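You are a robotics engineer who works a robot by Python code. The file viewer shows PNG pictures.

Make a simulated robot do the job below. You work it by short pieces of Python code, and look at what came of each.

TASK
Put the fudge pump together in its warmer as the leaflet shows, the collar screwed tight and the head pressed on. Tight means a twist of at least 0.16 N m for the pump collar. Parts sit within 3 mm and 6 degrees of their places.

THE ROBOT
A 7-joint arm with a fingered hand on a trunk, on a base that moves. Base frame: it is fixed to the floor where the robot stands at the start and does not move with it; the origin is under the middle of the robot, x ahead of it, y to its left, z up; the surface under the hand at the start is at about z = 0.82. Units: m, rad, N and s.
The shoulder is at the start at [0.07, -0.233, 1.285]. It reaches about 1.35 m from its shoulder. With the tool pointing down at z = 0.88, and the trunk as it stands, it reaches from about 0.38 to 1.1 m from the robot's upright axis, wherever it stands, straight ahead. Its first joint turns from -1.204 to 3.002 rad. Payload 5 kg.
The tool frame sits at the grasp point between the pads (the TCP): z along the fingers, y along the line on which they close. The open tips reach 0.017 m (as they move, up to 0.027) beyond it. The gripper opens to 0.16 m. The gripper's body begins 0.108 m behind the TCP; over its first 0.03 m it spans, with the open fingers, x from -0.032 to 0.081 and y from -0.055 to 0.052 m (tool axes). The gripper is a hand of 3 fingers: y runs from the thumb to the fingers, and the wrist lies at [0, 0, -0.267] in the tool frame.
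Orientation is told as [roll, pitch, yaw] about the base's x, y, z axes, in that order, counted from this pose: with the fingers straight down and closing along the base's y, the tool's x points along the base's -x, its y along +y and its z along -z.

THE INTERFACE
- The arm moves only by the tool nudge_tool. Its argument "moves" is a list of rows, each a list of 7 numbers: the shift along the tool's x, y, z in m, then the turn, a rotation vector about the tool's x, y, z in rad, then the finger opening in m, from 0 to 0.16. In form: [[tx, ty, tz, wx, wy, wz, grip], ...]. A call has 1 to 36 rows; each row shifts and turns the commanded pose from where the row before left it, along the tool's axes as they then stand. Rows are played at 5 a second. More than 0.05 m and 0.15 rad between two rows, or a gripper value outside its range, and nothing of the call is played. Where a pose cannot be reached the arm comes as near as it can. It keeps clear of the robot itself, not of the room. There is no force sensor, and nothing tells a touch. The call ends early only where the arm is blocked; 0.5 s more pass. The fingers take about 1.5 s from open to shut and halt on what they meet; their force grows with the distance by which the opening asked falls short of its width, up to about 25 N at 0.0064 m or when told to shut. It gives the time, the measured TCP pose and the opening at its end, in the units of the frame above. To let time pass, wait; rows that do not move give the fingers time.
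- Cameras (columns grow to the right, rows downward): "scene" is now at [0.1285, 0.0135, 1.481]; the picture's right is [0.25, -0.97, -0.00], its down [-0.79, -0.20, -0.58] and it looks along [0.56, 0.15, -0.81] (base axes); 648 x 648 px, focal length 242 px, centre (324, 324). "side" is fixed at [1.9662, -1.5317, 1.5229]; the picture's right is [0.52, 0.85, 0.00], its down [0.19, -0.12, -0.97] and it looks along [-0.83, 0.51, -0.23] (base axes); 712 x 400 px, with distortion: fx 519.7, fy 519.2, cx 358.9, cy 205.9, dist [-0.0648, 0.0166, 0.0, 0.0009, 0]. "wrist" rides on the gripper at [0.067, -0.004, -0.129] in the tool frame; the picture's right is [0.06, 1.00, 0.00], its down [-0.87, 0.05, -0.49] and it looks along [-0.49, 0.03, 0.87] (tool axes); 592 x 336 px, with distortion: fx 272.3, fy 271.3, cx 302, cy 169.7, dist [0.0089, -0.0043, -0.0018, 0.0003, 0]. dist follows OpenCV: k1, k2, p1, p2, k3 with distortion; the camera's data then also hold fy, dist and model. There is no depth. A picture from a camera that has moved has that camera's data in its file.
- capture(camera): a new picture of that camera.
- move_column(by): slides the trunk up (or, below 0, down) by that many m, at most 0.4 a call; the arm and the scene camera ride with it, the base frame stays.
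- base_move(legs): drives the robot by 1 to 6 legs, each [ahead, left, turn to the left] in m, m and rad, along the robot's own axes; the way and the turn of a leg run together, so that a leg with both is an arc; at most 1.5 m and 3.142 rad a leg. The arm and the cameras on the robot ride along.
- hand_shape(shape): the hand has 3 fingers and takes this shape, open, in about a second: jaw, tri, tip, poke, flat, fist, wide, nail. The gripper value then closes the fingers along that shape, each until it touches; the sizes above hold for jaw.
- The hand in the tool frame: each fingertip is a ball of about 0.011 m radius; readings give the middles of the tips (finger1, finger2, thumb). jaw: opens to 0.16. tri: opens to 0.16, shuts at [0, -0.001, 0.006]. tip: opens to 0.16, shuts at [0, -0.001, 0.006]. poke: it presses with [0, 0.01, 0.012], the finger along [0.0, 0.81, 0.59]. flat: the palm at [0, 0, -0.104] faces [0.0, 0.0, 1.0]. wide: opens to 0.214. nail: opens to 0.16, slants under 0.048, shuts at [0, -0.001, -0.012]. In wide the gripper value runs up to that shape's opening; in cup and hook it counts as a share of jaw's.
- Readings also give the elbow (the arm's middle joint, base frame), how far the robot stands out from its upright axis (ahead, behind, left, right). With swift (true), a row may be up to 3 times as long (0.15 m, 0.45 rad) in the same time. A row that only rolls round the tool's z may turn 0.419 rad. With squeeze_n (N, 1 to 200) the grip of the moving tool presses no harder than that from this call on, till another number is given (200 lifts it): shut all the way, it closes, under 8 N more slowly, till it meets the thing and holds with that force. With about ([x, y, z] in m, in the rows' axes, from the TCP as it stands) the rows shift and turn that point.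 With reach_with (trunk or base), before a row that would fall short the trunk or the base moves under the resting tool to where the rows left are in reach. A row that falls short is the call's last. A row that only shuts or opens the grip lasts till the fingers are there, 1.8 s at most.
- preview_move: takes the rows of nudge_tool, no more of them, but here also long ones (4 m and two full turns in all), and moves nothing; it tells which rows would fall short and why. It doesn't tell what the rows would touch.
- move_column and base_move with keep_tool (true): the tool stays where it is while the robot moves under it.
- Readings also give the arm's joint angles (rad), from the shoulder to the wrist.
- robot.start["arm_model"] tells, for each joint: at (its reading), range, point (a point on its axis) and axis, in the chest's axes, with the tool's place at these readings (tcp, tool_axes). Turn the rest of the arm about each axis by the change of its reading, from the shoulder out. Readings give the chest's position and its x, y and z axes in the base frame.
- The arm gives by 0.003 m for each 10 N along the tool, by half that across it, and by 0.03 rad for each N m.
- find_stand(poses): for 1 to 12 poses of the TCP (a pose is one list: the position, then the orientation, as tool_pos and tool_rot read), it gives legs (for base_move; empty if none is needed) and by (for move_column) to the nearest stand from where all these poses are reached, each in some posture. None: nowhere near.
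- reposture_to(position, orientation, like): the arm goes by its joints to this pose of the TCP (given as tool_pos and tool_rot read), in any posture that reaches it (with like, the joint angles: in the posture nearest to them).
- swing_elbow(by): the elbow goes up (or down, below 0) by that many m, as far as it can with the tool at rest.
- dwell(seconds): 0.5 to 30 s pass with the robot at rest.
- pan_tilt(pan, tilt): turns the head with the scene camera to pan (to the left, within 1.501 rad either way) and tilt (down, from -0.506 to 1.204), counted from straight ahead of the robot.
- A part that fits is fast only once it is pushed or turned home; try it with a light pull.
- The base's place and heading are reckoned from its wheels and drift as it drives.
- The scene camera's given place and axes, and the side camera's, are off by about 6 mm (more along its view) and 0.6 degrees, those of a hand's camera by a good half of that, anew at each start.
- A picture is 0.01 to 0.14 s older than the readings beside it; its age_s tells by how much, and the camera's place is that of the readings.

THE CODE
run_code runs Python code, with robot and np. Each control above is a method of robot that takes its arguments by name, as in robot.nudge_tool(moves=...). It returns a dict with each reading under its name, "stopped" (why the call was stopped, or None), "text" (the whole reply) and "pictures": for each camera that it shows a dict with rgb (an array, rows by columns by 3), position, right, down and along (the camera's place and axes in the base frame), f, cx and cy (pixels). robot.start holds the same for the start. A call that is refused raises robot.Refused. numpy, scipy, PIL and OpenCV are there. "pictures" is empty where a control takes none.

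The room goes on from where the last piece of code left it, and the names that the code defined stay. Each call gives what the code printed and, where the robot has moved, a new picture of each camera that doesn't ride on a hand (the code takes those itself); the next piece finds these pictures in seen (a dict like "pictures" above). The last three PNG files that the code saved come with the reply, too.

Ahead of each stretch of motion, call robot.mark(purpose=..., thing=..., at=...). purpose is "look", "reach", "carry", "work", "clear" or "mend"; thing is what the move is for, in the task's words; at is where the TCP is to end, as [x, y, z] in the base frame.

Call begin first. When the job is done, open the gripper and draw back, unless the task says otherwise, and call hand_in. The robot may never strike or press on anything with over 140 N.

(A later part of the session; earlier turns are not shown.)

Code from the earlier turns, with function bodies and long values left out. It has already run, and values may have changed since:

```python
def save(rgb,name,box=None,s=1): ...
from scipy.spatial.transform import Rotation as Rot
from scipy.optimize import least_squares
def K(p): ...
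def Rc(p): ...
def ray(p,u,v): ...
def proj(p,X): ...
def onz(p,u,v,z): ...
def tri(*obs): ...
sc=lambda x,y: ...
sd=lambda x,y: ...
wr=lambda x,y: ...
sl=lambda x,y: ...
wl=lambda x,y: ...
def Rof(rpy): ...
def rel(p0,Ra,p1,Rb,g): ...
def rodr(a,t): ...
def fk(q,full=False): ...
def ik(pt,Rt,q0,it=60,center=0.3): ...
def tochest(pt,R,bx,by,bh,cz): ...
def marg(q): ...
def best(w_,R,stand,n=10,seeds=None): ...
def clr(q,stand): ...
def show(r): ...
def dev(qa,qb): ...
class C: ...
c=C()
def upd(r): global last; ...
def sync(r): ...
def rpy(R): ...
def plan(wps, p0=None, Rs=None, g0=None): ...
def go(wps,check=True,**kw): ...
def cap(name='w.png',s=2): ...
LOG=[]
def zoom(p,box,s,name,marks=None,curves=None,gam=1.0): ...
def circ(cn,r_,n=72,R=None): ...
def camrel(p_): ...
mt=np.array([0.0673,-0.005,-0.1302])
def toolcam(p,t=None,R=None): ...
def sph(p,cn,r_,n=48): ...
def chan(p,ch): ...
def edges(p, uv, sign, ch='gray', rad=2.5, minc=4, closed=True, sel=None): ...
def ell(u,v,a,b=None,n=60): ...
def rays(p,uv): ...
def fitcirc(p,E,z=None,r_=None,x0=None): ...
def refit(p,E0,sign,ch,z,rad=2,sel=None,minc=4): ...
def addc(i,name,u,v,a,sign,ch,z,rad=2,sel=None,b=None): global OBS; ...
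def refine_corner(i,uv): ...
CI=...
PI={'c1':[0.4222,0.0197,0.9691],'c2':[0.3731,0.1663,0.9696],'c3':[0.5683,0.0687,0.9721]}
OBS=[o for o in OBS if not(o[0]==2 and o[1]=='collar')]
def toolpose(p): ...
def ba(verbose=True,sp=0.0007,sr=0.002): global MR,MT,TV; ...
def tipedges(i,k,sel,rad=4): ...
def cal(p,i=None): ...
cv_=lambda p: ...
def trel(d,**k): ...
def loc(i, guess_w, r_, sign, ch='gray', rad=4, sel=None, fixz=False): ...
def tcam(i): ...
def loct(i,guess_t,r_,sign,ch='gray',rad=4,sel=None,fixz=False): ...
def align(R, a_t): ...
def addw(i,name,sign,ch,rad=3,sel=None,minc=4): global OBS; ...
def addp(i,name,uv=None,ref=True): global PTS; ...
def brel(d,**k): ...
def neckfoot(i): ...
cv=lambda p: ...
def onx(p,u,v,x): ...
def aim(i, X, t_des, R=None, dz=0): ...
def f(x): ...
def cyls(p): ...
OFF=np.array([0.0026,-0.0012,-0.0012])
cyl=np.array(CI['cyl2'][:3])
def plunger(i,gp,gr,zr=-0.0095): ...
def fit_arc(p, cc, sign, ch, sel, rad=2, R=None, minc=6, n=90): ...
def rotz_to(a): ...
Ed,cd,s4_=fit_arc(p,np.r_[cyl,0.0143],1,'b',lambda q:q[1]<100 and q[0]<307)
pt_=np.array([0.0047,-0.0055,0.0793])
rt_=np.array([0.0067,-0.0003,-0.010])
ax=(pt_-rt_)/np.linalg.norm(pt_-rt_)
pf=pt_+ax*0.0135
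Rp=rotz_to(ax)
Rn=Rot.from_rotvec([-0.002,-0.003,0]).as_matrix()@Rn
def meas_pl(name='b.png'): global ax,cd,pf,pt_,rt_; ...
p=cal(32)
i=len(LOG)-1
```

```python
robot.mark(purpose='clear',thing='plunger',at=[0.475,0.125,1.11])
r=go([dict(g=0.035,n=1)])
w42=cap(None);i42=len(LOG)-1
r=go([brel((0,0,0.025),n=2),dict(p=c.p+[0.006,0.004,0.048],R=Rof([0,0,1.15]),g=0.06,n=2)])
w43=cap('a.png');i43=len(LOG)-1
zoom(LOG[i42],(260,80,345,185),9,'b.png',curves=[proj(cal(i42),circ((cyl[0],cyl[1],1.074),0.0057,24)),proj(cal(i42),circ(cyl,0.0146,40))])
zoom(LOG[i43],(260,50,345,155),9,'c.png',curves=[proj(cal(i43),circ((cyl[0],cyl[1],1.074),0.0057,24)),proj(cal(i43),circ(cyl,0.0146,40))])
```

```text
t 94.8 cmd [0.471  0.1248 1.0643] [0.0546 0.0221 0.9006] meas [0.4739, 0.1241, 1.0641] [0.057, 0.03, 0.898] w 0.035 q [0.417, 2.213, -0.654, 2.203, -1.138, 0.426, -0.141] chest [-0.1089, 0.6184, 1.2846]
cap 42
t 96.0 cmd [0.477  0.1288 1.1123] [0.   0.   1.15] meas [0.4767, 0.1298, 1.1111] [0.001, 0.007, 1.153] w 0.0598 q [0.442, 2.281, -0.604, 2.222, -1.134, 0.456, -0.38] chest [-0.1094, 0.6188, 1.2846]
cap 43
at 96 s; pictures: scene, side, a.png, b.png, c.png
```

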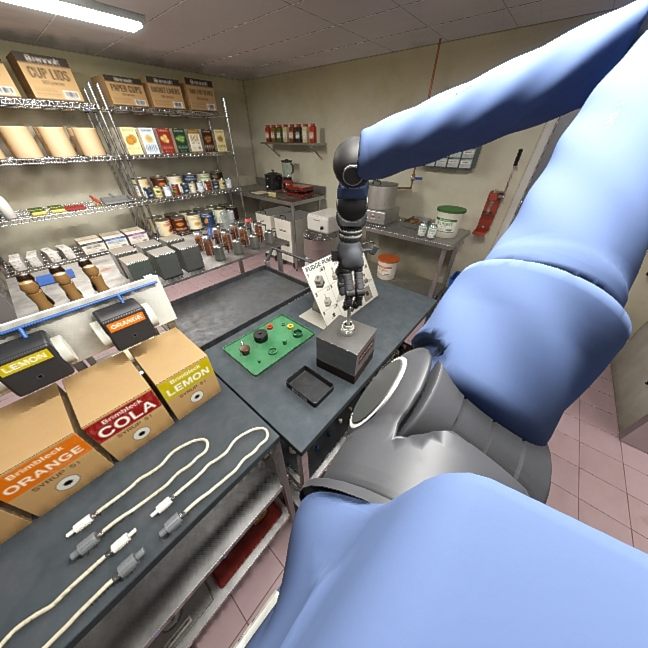

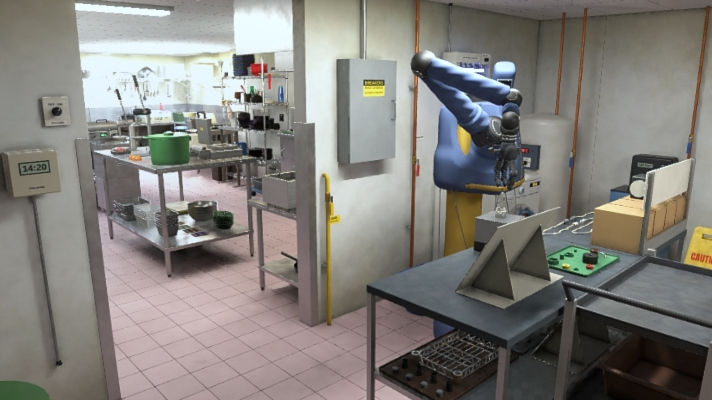

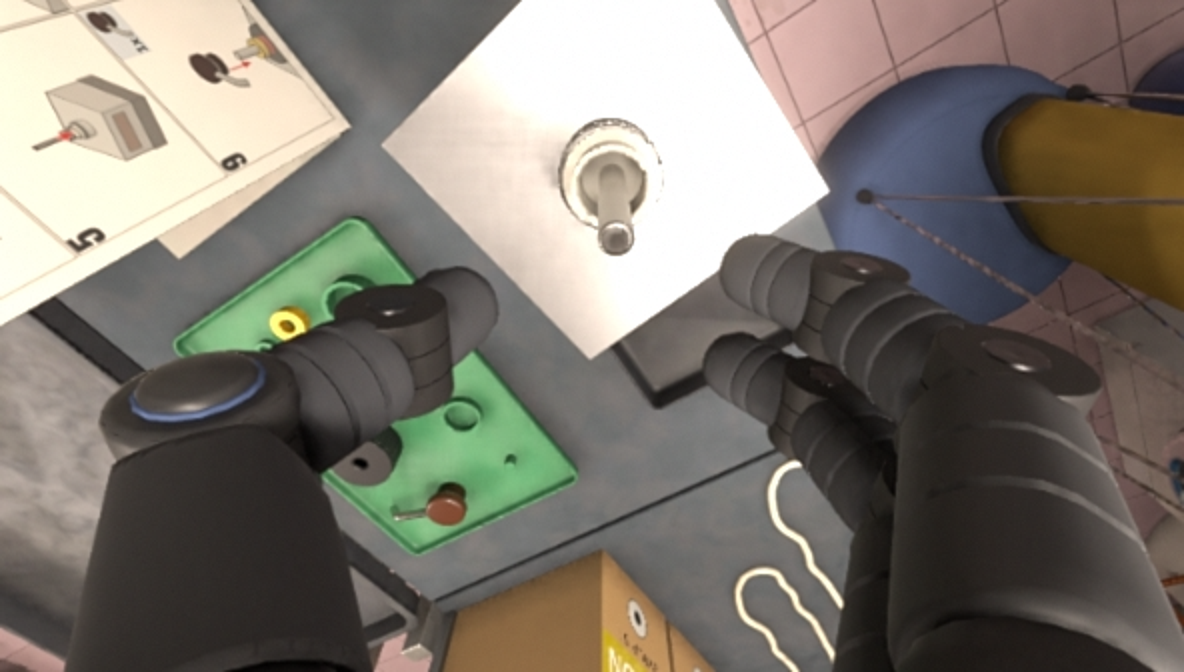

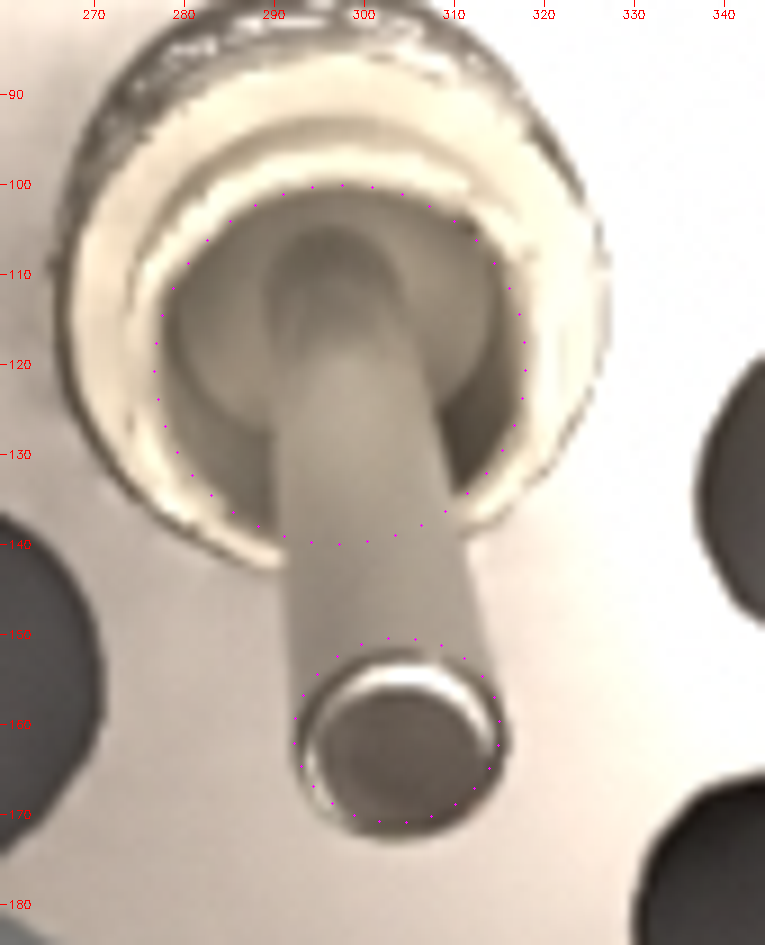

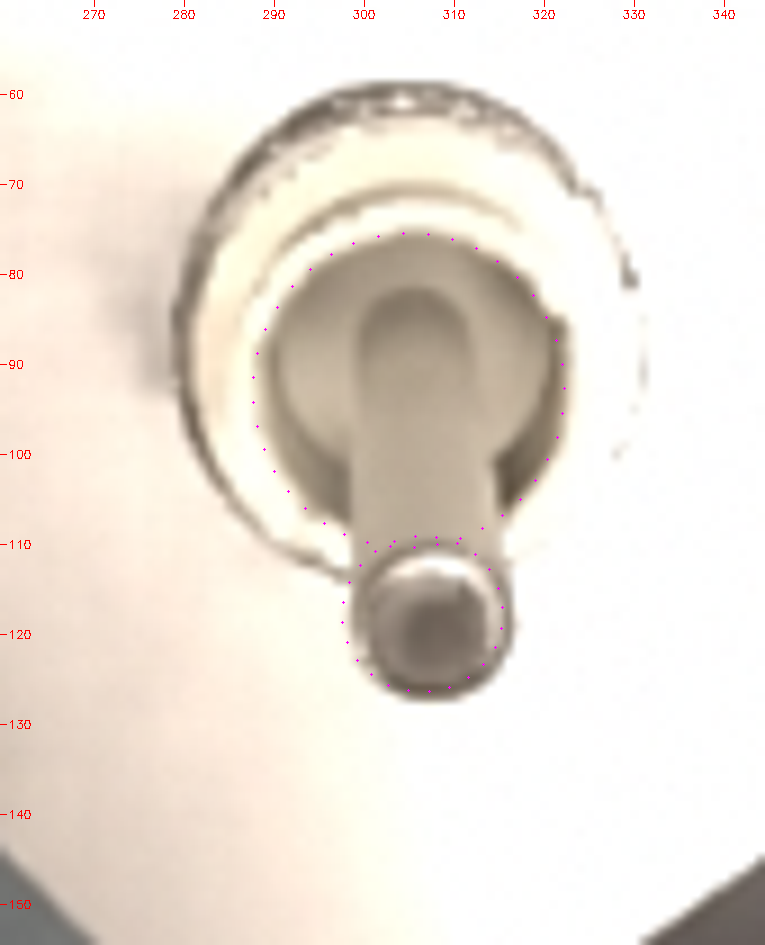

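```python
for i in (42,43):
    addw(i,'cyl2',1,'gray',sel=lambda q,i=i:q[1]<(128 if i==42 else 100))
addp(43,'c3');addp(43,'c4');addp(43,'c2');addw(43,'yel',-1,'r')
OBS=[o for o in OBS if not(o[0]==43 and o[1]=='yel')]
CI['rod2']=[cyl[0],cyl[1],1.075,0.0057]
addw(42,'rod2',1,'gray',rad=3);addw(43,'rod2',1,'gray',rad=2.5)
ba(verbose=False);print({k:np.round(v,4) for k,v in {**CI,**PI}.items()},MT-mt)
cyl=np.array(CI['cyl2'][:3]);rod2=np.array(CI['rod2'][:3]);neck=np.array(CI['neck'][:3])
col=np.array(CI['collar'][:3]);ct=np.array([0,0.001,-0.007])
robot.mark(purpose='reach',thing='pump collar',at=[0.787,0.313,0.848])
Rb=Rof([0,0,2.4]);tg=col-Rb@ct-OFF
r=go([dict(p=(0.56,0.185,1.10),R=Rof([0,0,1.55]),g=0.07,n=3),dict(p=tg+[-0.02,-0.012,0.09],R=Rof([0,0,2.3]),g=0.075),dict(p=tg+[0,0,0.035],R=Rb,n=3),dict(n=1)])
w44=cap('a.png');i=len(LOG)-1;p=cal(i)
E,cc=loc(i,col,0.029,0,'gr',rad=3,sel=lambda q:q[1]>130,fixz=True)
zoom(p,(235,70,375,205),7,'b.png',curves=[proj(p,circ(col,0.029,60)),proj(p,circ(col,0.0065,30))])
print(p['tR'].T@(col-p['tp']),last['fingertips'])
```

```text
42 cyl2 [0.4696 0.1188 1.009  0.0143] 0.34 45
43 cyl2 [0.4696 0.119  1.009  0.0143] 0.25 46
43 yel [0.7769 0.1736 0.8329 0.0144] 0.61 60
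42 rod2 [0.47   0.1196 1.075  0.0057] 0.32 65
43 rod2 [0.4696 0.1196 1.075  0.0057] 0.19 66
{'neck': array([0.47  , 0.1186, 0.9933, 0.0183]), 'cyl': array([0.7142, 0.1745, 0.9572, 0.0141]), 'yel': array([0.7784, 0.174 , 0.8329, 0.0144]), 'red': array([0.8326, 0.2479, 0.8335, 0.0143]), 'collar': array([0.7871, 0.3132, 0.8546, 0.029 ]), 'hold': array([0.7144, 0.1745, 0.838 , 0.0205]), 'cyl2': array([0.4702, 0.1192, 1.0087, 0.0143]), 'rod2': array([0.4698, 0.1186, 1.0778, 0.0058]), 'c1': array([0.4214, 0.0199, 0.9674]), 'c2': array([0.3712, 0.1692, 0.967 ]), 'c3': array([0.5694, 0.0707, 0.9693]), 'c4': array([0.5191, 0.2173, 0.9697]), 'rod': array([0.6872, 0.3118, 0.9277])} [ 0.001  -0.0008 -0.0006]
t 99.3 cmd [0.7851 0.3151 0.8838] [0.  0.  2.4] meas [0.7884, 0.3158, 0.8787] [-0.001, -0.002, 2.399] w 0.0742 q [-0.817, 2.318, 0.143, 1.686, -0.712, 0.393, -1.339] chest [-0.1054, 0.621, 1.2838]
cap 44
base [0.7866 0.3126 0.8546 0.029 ] tool [0.0009 0.0026 0.0241] sd 0.07 43
[0.0008 0.0019 0.0241] [[0.0153, 0.047, 0.0062], [-0.0158, 0.0474, 0.0063], [-0.0001, -0.049, 0.0046]]
at 99 s; pictures: scene, side, a.png, b.png
```

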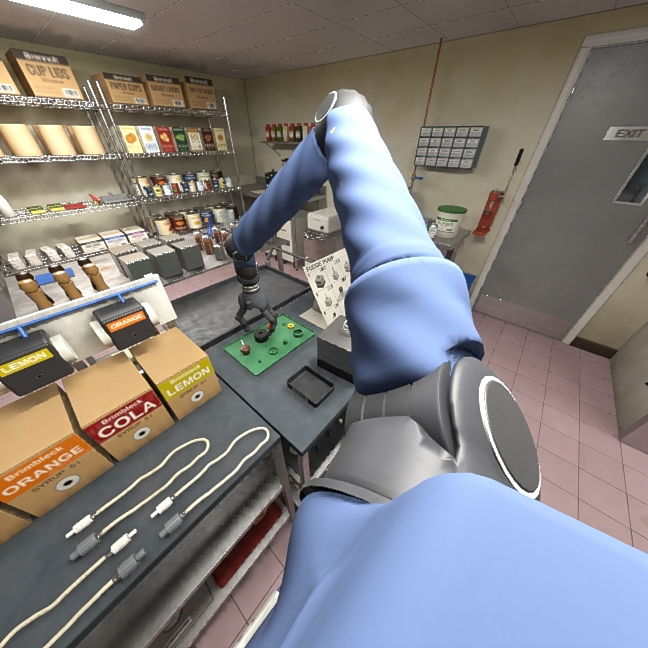

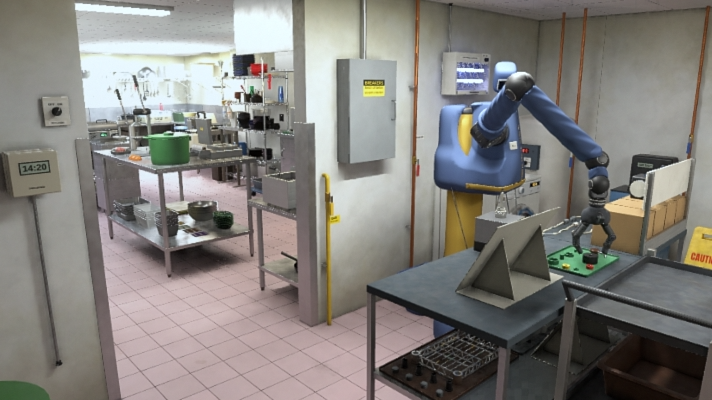

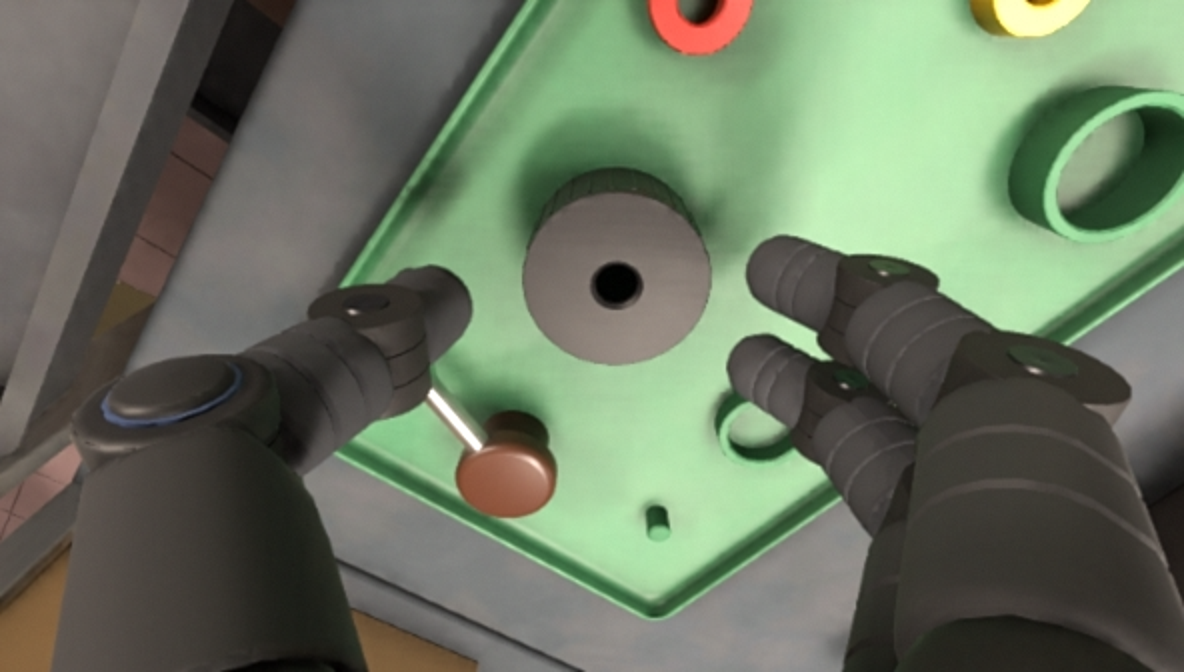

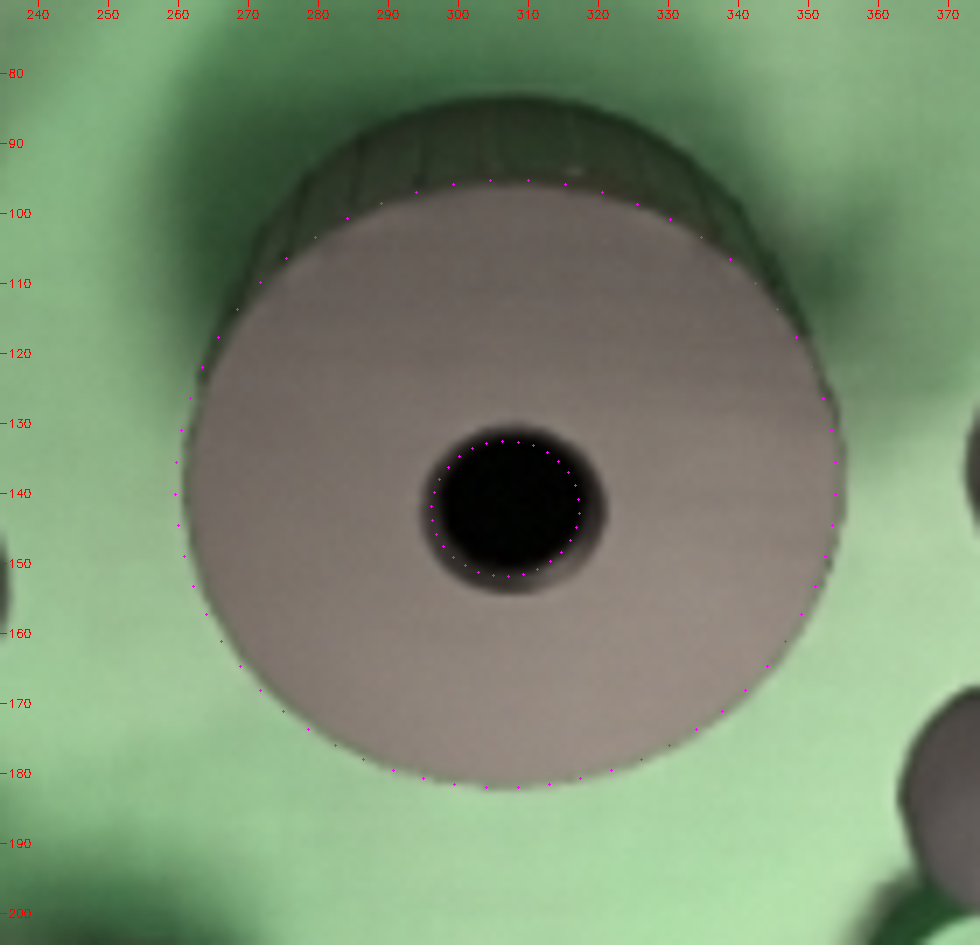

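```python
addw(44,'collar',0,'gr',sel=lambda q:q[1]>130)
r=go([dict(p=aim(44,cc[:3],ct,dz=0.012)+[0,0,-0.001],n=2),dict(p=aim(44,cc[:3],ct)+[0,0,-0.002],n=2),dict(n=1)])
cap(None);i=len(LOG)-1
def collar_t(i,g,rad=5):
    E,cc=loct(i,g,0.0082,1,'gray',rad=rad,fixz=True)
    E2,c2=loct(i,cc[:3],0.029,0,'gr',rad=2,sel=lambda q:q[1]>190)
    return E,E2,cc,c2
E,E2,cc,c2=collar_t(i,ct)
zoom(LOG[i],(225,85,385,230),6,'b.png',curves=[E,E2,proj(tcam(i),circ(ct,0.029,30))])
```

```text
44 collar [0.7866 0.3126 0.8546 0.029 ] 0.08 43
t 100.6 cmd [0.7846 0.3134 0.8507] [0.  0.  2.4] meas [0.7871, 0.3139, 0.8459] [-0.001, -0.002, 2.397] w 0.0742 q [-0.873, 2.311, 0.154, 1.677, -0.677, 0.361, -1.33] chest [-0.1055, 0.621, 1.2838]
cap 45
tool [ 0.0002  0.0004 -0.007   0.0083] sd 0.06 72
tool [ 0.0025  0.0003 -0.01    0.029 ] sd 0.06 24
at 101 s; pictures: scene, side, b.png
```

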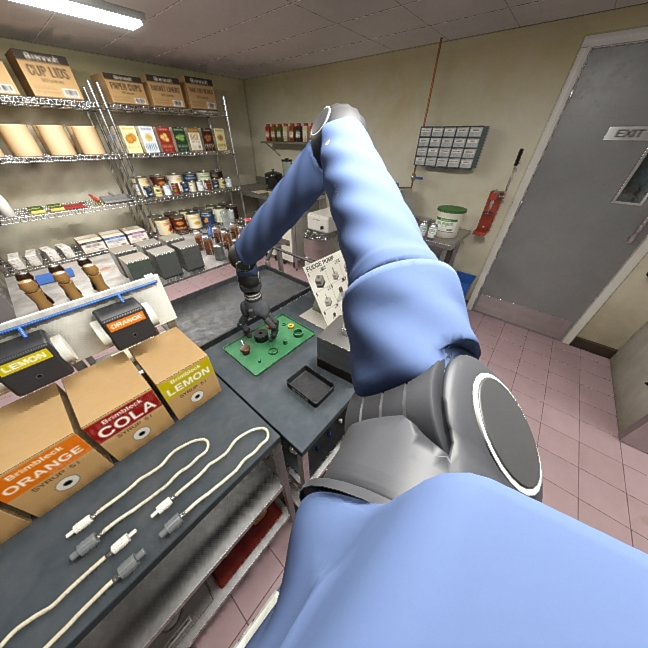

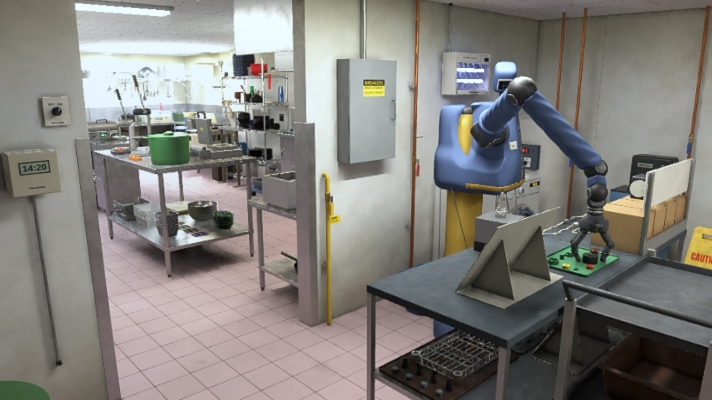

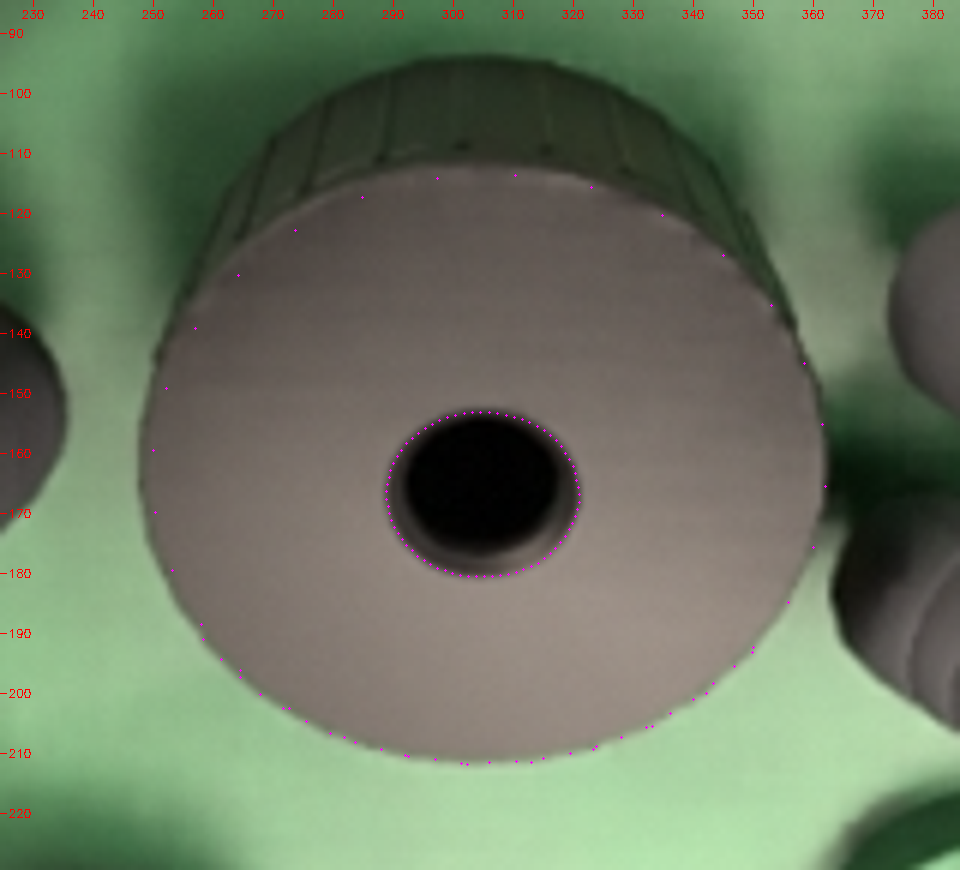

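```python
r=go([dict(g=0.0,n=1)],squeeze_n=12)
print(last['fingertips'])
robot.mark(purpose='carry',thing='pump collar',at=[0.47,0.119,1.01])
r=go([brel((0,0,0.02),n=2),brel((-0.01,-0.005,0.06),n=2,R=Rof([0,0,2.55]))])
cap(None);i=len(LOG)-1
def collar_t(i,g,rad=4,show='b.png'):
    p=tcam(i);g=np.array(g,float)
    for k in range(2):
        E1=edges(p,proj(p,circ(g,0.0083,60)),1,'gray',rad if k==0 else 1.5,4)
        c1,_=fitcirc(p,E1,z=g[2],x0=g)
        g=c1[:3]
    E2=edges(p,proj(p,circ(g,0.029,120)),0,'gray',3,3,sel=lambda q:(q[1]>195 and q[0]<335) or (q[1]<125))
    o=np.array(p['position']);D1=rays(p,E1)@Rc(p).T;D2=rays(p,E2)@Rc(p).T
    def f(x):
        cn=x[:3];nz=np.array([x[3],x[4],1.]);res=[]
        for D,rr in((D1,x[5]),(D2,0.029)):
            X=o+D*(((cn-o)@nz)/(D@nz))[:,None];res.append((np.linalg.norm(X-cn,axis=1)-rr)*1000)
        return np.r_[np.concatenate(res),x[3:5]/0.2]
    s=least_squares(f,np.r_[g,0,0,0.0083],loss='soft_l1',f_scale=0.15,x_scale=[.001]*3+[.01]*2+[.001])
    print('collar',s.x,np.round(np.std(s.fun),2),len(E1),len(E2))
    if show: zoom(LOG[i],(225,65,385,230),6,show,curves=[E1,E2])
    return s.x
x45=collar_t(45,(0.001,0.0003,-0.009),show=None)
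x46=collar_t(i,(0.001,0.0003,-0.009))
```

```text
t 102.1 cmd [0.7846 0.3134 0.8507] [0.  0.  2.4] meas [0.7871, 0.3138, 0.8458] [-0.001, -0.001, 2.397] w 0.0508 q [-0.873, 2.311, 0.154, 1.677, -0.677, 0.36, -1.33] chest [-0.1054, 0.621, 1.2838]
[[0.0154, 0.0347, 0.0058], [-0.0144, 0.0338, 0.0054], [-0.0004, -0.0376, 0.0046]]
t 103.4 cmd [0.7746 0.3084 0.9107] [0.   0.   2.55] meas [0.7776, 0.3093, 0.9065] [0.001, 0.002, 2.548] w 0.0502 q [-0.742, 2.332, 0.087, 1.728, -0.703, 0.408, -1.475] chest [-0.106, 0.6211, 1.2839]
cap 46
collar [ 0.0022  0.0002 -0.0106  0.0292  0.0093  0.0081] 0.12 60 54
collar [ 0.0015  0.0004 -0.0089 -0.0293  0.0053  0.0083] 0.17 60 55
at 103 s; pictures: scene, side, b.png
```

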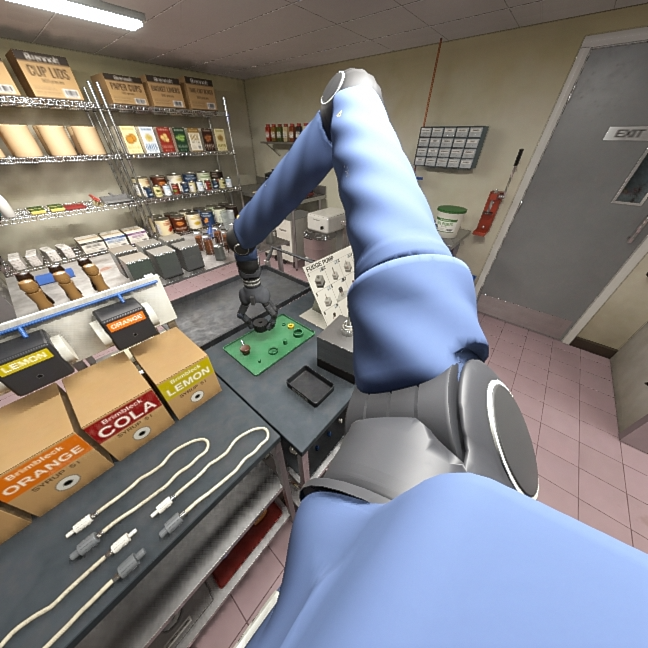

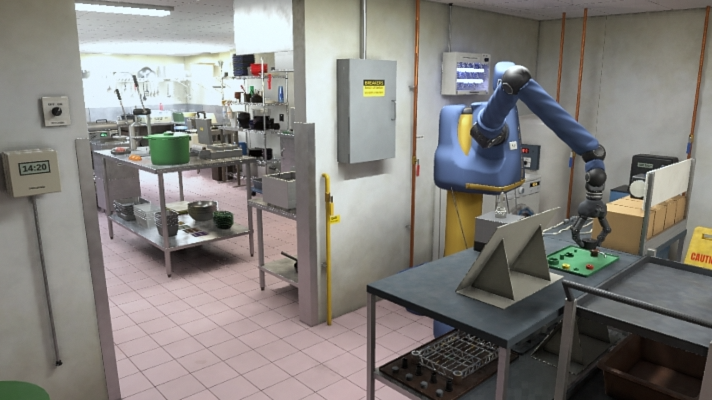

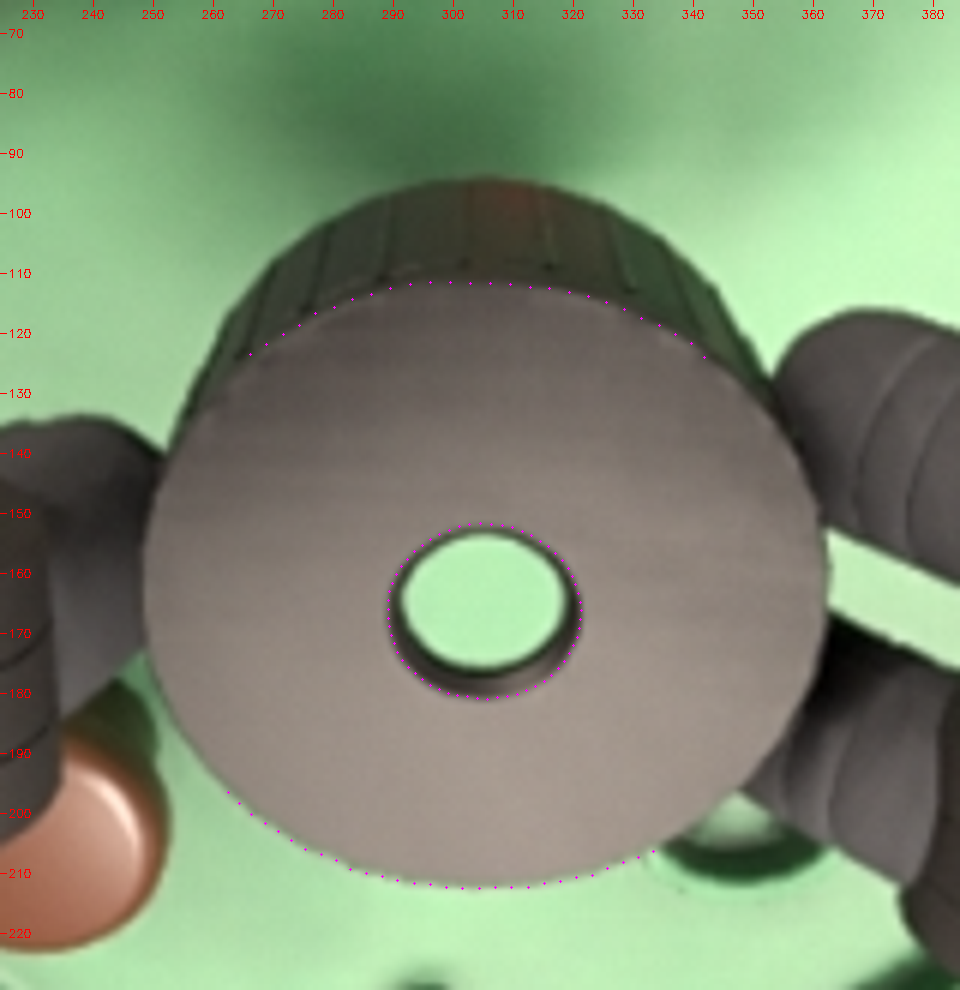

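```python
ct=np.array([0.0014,0.0004,-0.009])
psi=3.45;Rb=Rof([0,0,psi])
tg=np.array([cyl[0],cyl[1],rod2[2]+0.031+0.010])-Rb@ct-OFF
r=go([dict(p=(0.72,0.285,1.04),R=Rof([0,0,2.9]),n=4),dict(p=(0.60,0.21,1.125),R=Rof([0,0,3.3]),n=4),dict(p=tg+[0.025,0.017,0.006],R=Rb,n=4),dict(p=tg,n=2),dict(n=1)])
cap('a.png');i=len(LOG)-1;p=cal(i)
print({k:v for k,v in last.items() if 'allow' in k})
zoom(p,(245,50,365,190),7,'b.png',curves=[proj(p,circ(cyl,0.0146,40)),proj(p,circ(neck,0.0238,40)),proj(p,circ(rod2,0.0058,20))])
print('axis-hole',cyl-(p['tp']+p['tR']@ct))
```

```text
t 106.8 cmd [0.4661 0.1203 1.111 ] [ 0.      0.     -2.8332] meas [0.4687, 0.1215, 1.1105] [0.004, -0.003, -2.831] w 0.0502 q [0.38, 2.375, -0.663, 2.234, -0.988, 0.475, -2.681] chest [-0.1086, 0.6202, 1.2848]
cap 47
{"joints allow a turn about the tool's z of": [5.585, -0.349]}
axis-hole [ 0.0004 -0.0009 -0.1105]
at 107 s; pictures: scene, side, a.png, b.png
```

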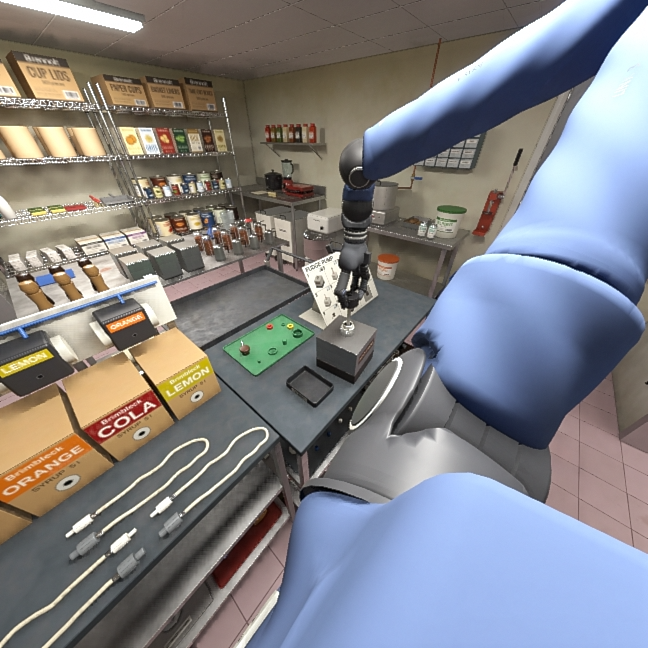

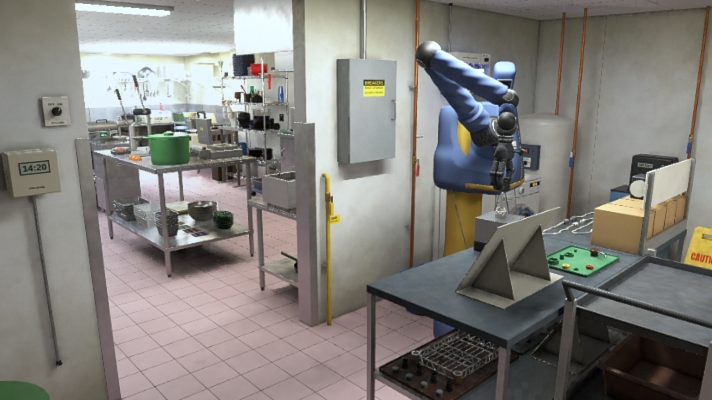

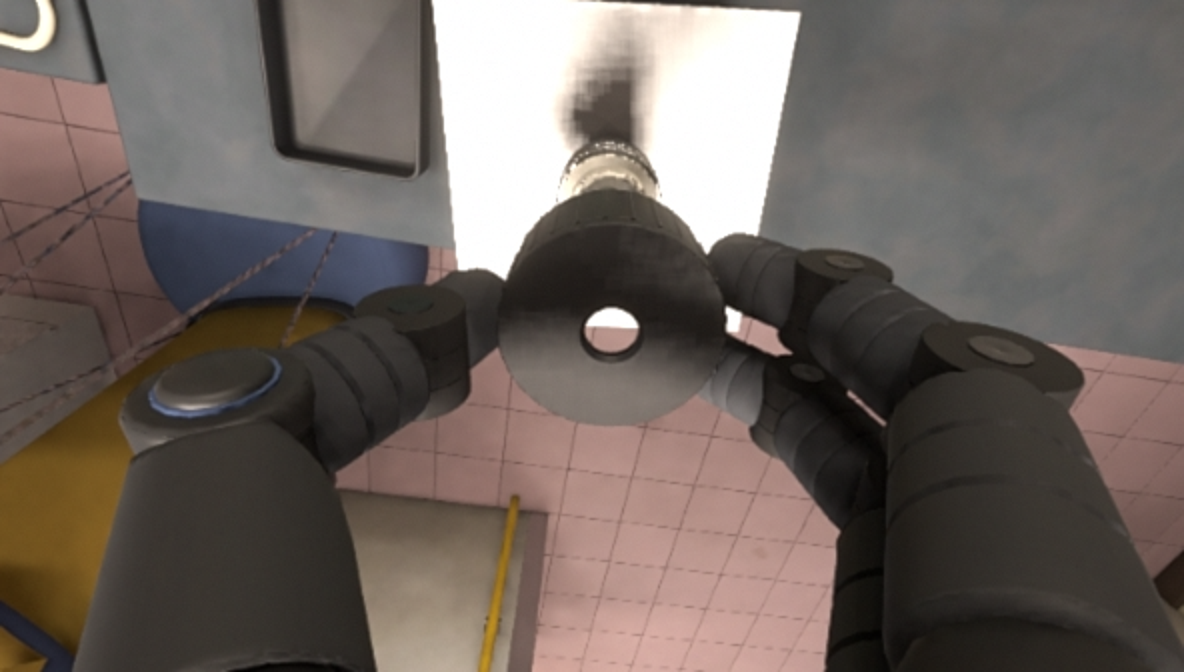

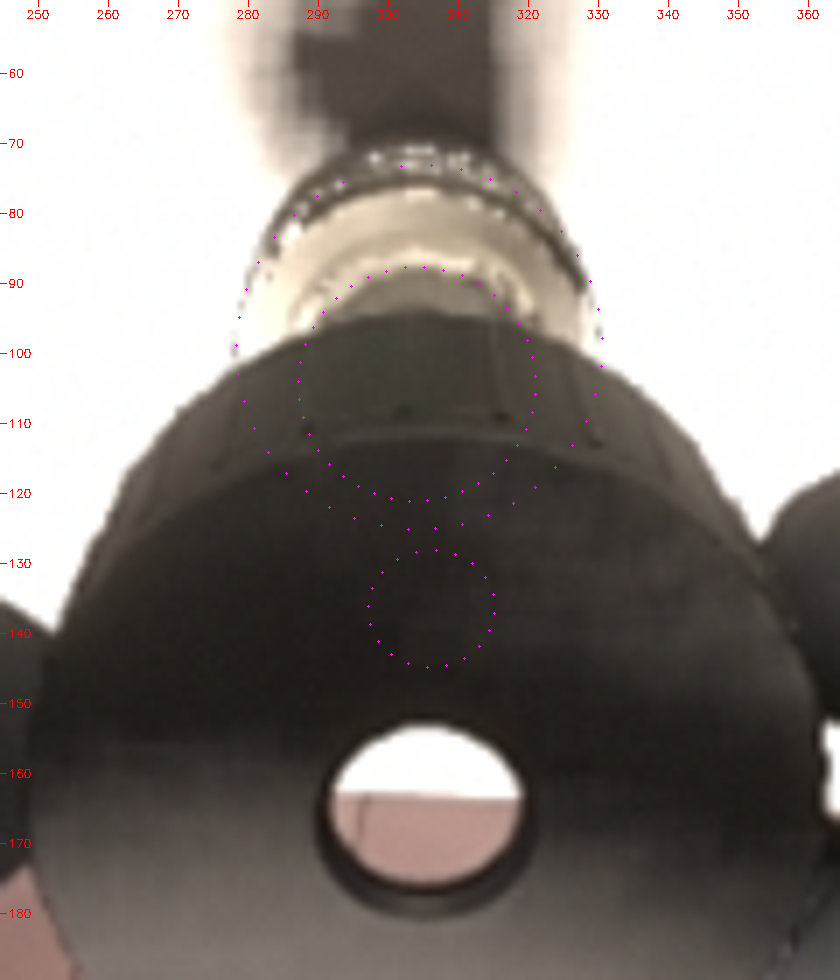

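```python
r=go([brel((0.0002,-0.0012,-0.035),n=4),dict(n=1)])
cap(None);i=len(LOG)-1;p=cal(i)
zoom(p,(275,135,335,195),14,'b.png',curves=[proj(p,circ(rod2,0.0058,20)),proj(tcam(i),circ(ct,0.0083,40)),proj(tcam(i),circ(ct+[0,0,0.007],0.0044,40))],gam=0.7)
print('rod in tool',p['tR'].T@(rod2-p['tp']))
```

```text
t 107.9 cmd [0.4663 0.1191 1.076 ] [ 0.      0.     -2.8332] meas [0.469, 0.1198, 1.0751] [0.004, -0.005, -2.831] w 0.0502 q [0.368, 2.332, -0.696, 2.244, -0.969, 0.408, -2.67] chest [-0.1092, 0.6197, 1.2849]
cap 48
rod in tool [ 0.0017  0.0011 -0.0035]
at 108 s; pictures: scene, side, b.png
```

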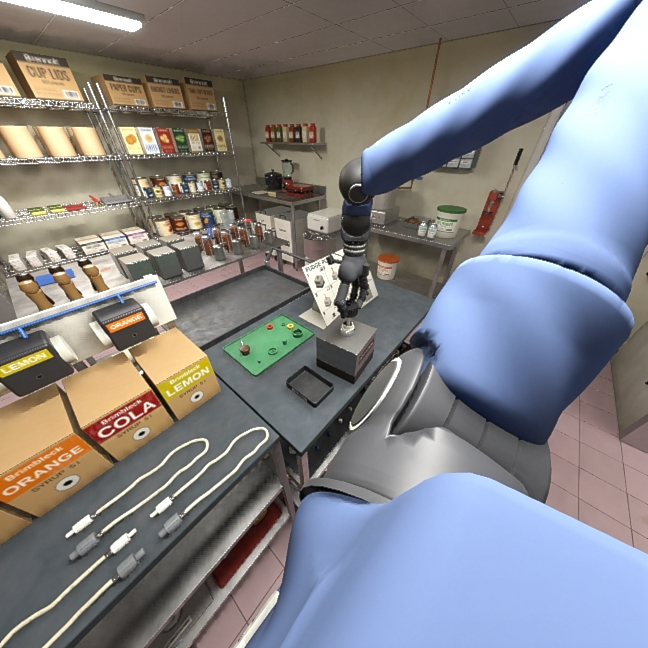

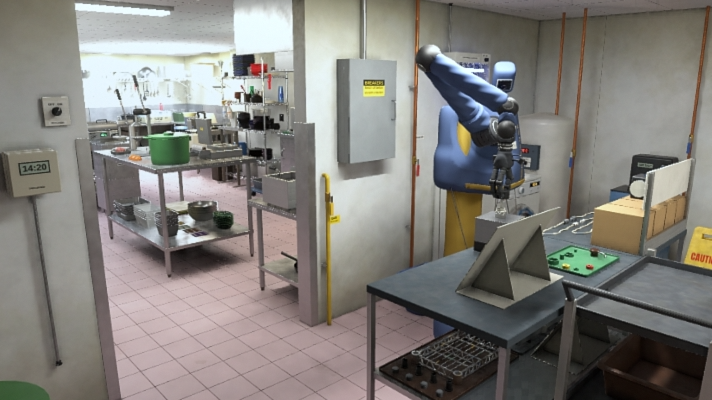

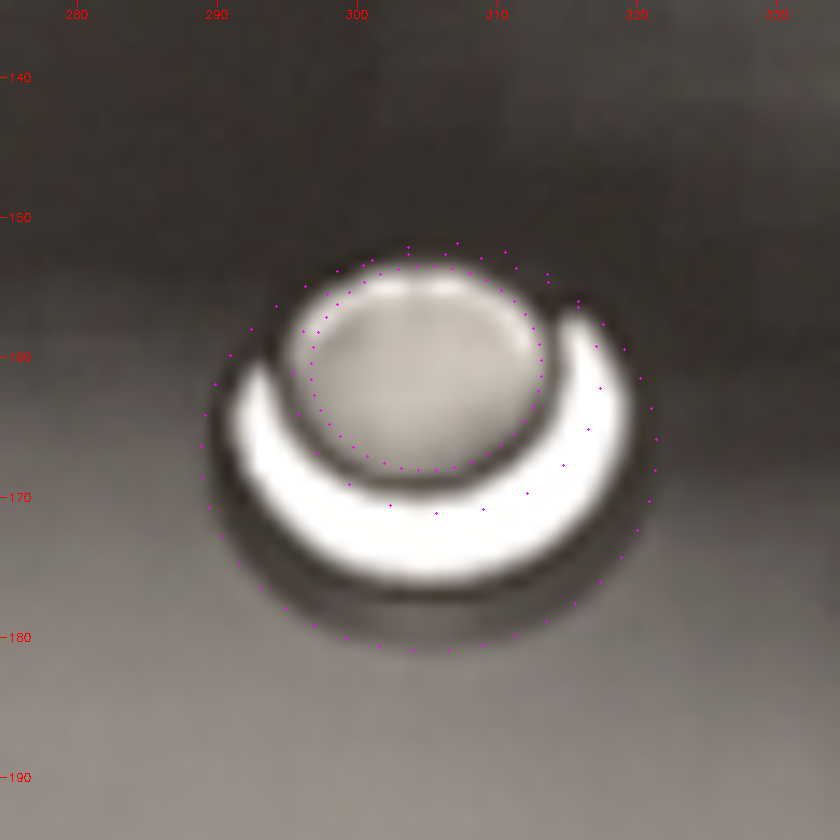

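```python
r=go([brel((0,0,-0.012),n=3),brel((0,0,-0.053),n=5),dict(n=1)])
cap('a.png');i=len(LOG)-1;p=cal(i)
def lidfix(i,names=('c1','c2','c3','c4')):
    # shift of the read pose that the lid's corners show
    p=cal(i);d=[]
    for n in names:
        uv=proj(p,PI[n])
        if 6<uv[0]<585 and 6<uv[1]<330:
            q=refine_corner(i,tuple(uv));d.append((n,np.round(onz(p,*q,PI[n][2])-PI[n],4)[:2]))
    return d
print(lidfix(i))
print('axis in tool',p['tR'].T@(np.array([cyl[0],cyl[1],p['tp'][2]+0.009])-p['tp']),'rod',p['tR'].T@(rod2-p['tp']),p['tp'])
zoom(p,(225,65,385,260),5,'b.png',curves=[proj(tcam(i),circ(ct,0.029,40)),proj(p,circ(rod2,0.0058,20))],gam=0.7)
```

```text
t 109.9 cmd [0.4663 0.1191 1.023 ] [ 0.      0.     -2.8332] meas [0.4679, 0.1183, 1.0198] [0.004, -0.005, -2.831] w 0.0502 q [0.347, 2.258, -0.752, 2.253, -0.937, 0.305, -2.66] chest [-0.1092, 0.6196, 1.2849]
cap 49
[('c1', array([-0., -0.])), ('c2', array([0., 0.]))]
axis in tool [ 0.0024 -0.0002 -0.009 ] rod [ 0.0016  0.0004 -0.0581] [0.4679 0.1182 1.0198]
at 110 s; pictures: scene, side, a.png, b.png
```

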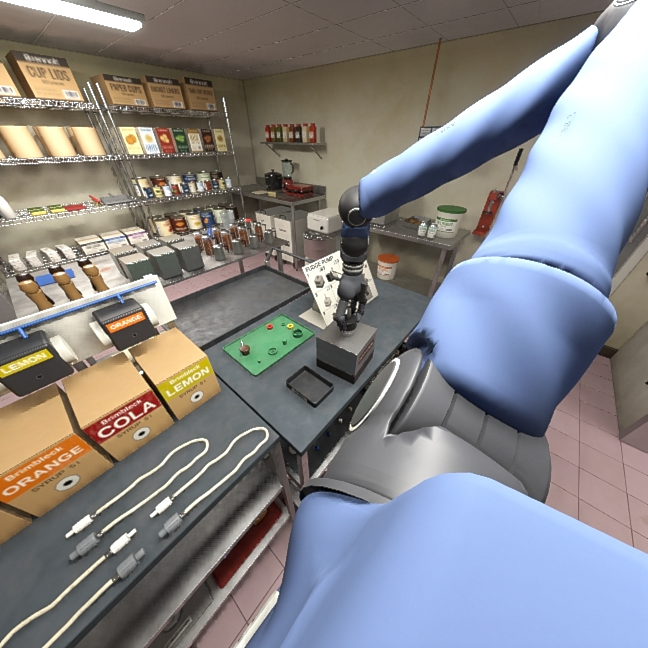

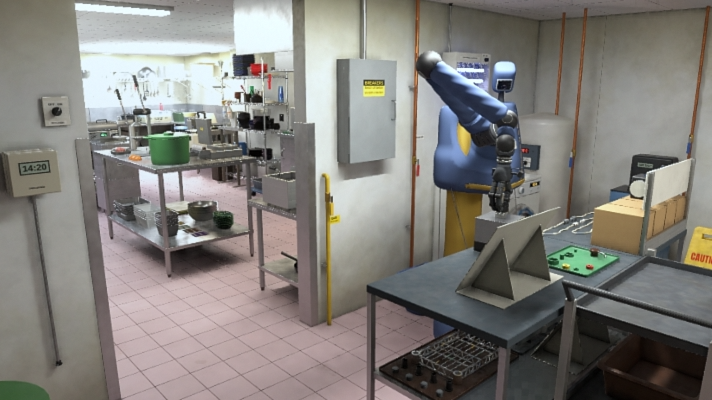

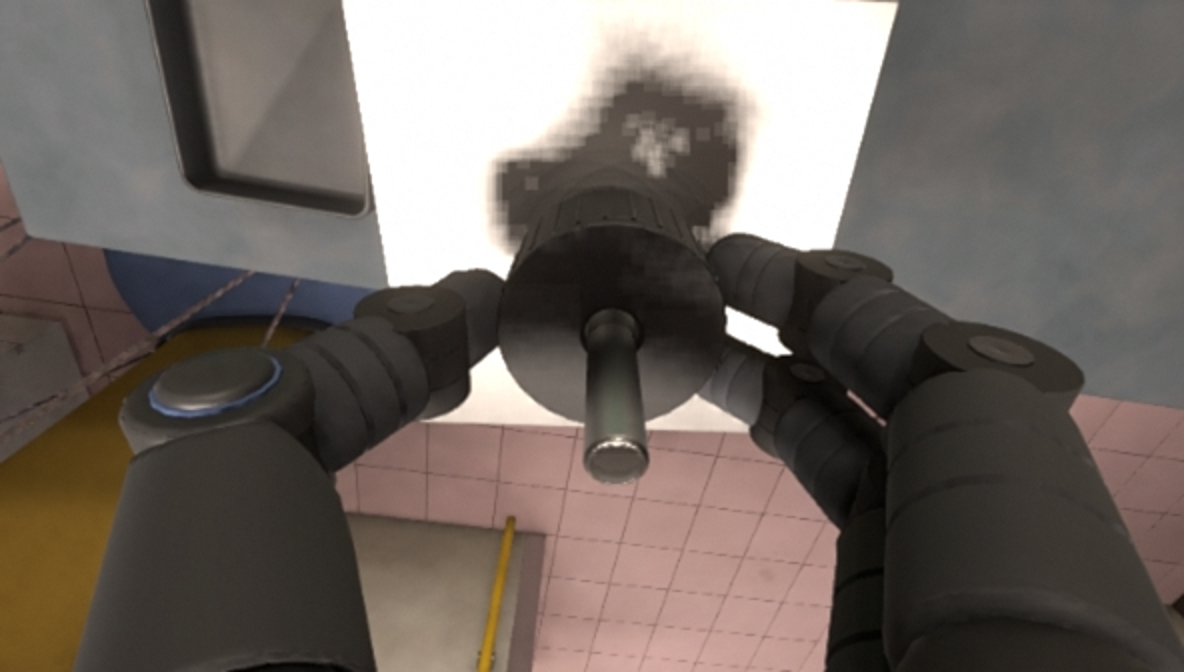

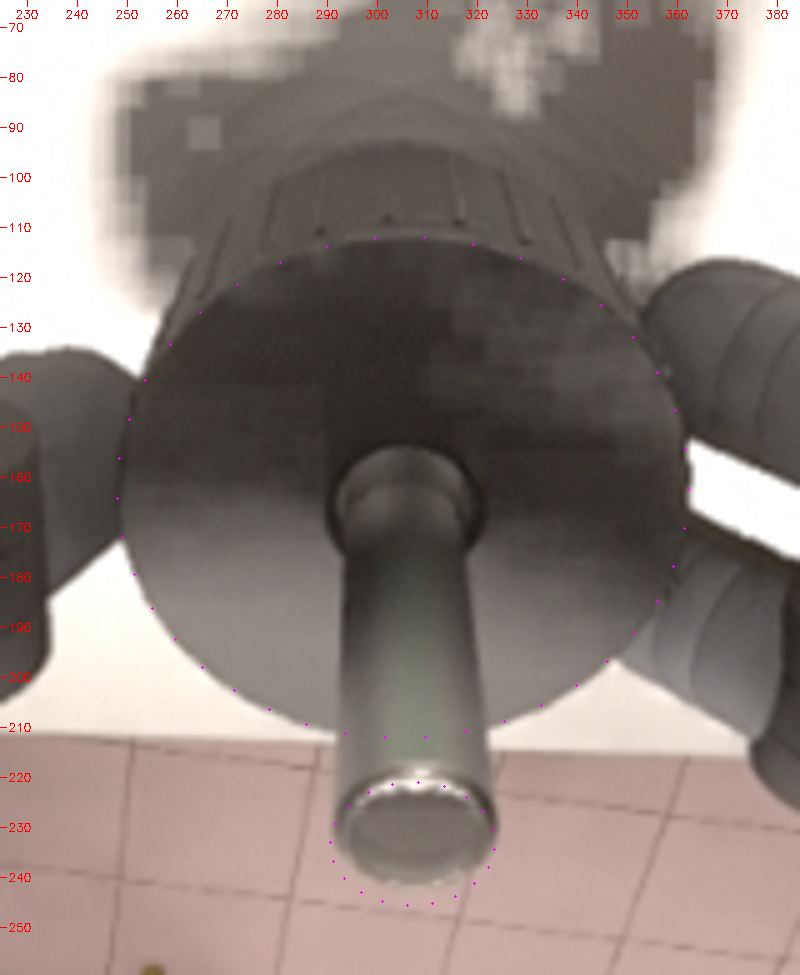

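```python
def status(show='b.png'):
    cap(None);i=len(LOG)-1;p=cal(i);tc=tcam(i)
    # rod tip, collar rim in the tool frame
    g=np.array(ct)
    E2=edges(tc,proj(tc,circ(g,0.029,120)),0,'gray',4,3,sel=lambda q:(q[1]>190 and q[0]<338 and abs(q[0]-307)>17) or (q[1]<125))
    c2,sd_=fitcirc(tc,E2,r_=0.029,x0=g)
    print('tp',p['tp'],'cmd-meas',c.p-p['tp'],'collar(tool)',c2[:3],round(sd_,2),len(E2),'collar top(base)',p['tp']+p['tR']@c2[:3],last['fingertips'])
    if show: zoom(p,(225,65,385,275),5,show,curves=[E2,proj(p,circ(rod2,0.0058,20))],gam=0.7)
    return i
d=c.R@np.array([0.0009,-0.0006,0])
r=go([brel(d,n=1),brel(d+[0,0,-0.009],n=4),dict(n=1)])
i=status()
```

```text
t 111.2 cmd [0.467 0.12  1.014] [ 0.      0.     -2.8332] meas [0.4689, 0.1195, 1.0135] [0.004, -0.005, -2.831] w 0.0502 q [0.342, 2.248, -0.757, 2.253, -0.935, 0.291, -2.658] chest [-0.1102, 0.6198, 1.2847]
cap 50
tp [0.4681 0.1185 1.0129] cmd-meas [-0.0011  0.0014  0.0012] collar(tool) [ 0.0002  0.0006 -0.0088] 0.19 47 collar top(base) [0.4685 0.1181 1.0216] [[0.015, 0.0342, 0.0055], [-0.0144, 0.0338, 0.0054], [0.0006, -0.0357, 0.0043]]
at 111 s; pictures: scene, side, b.png
```

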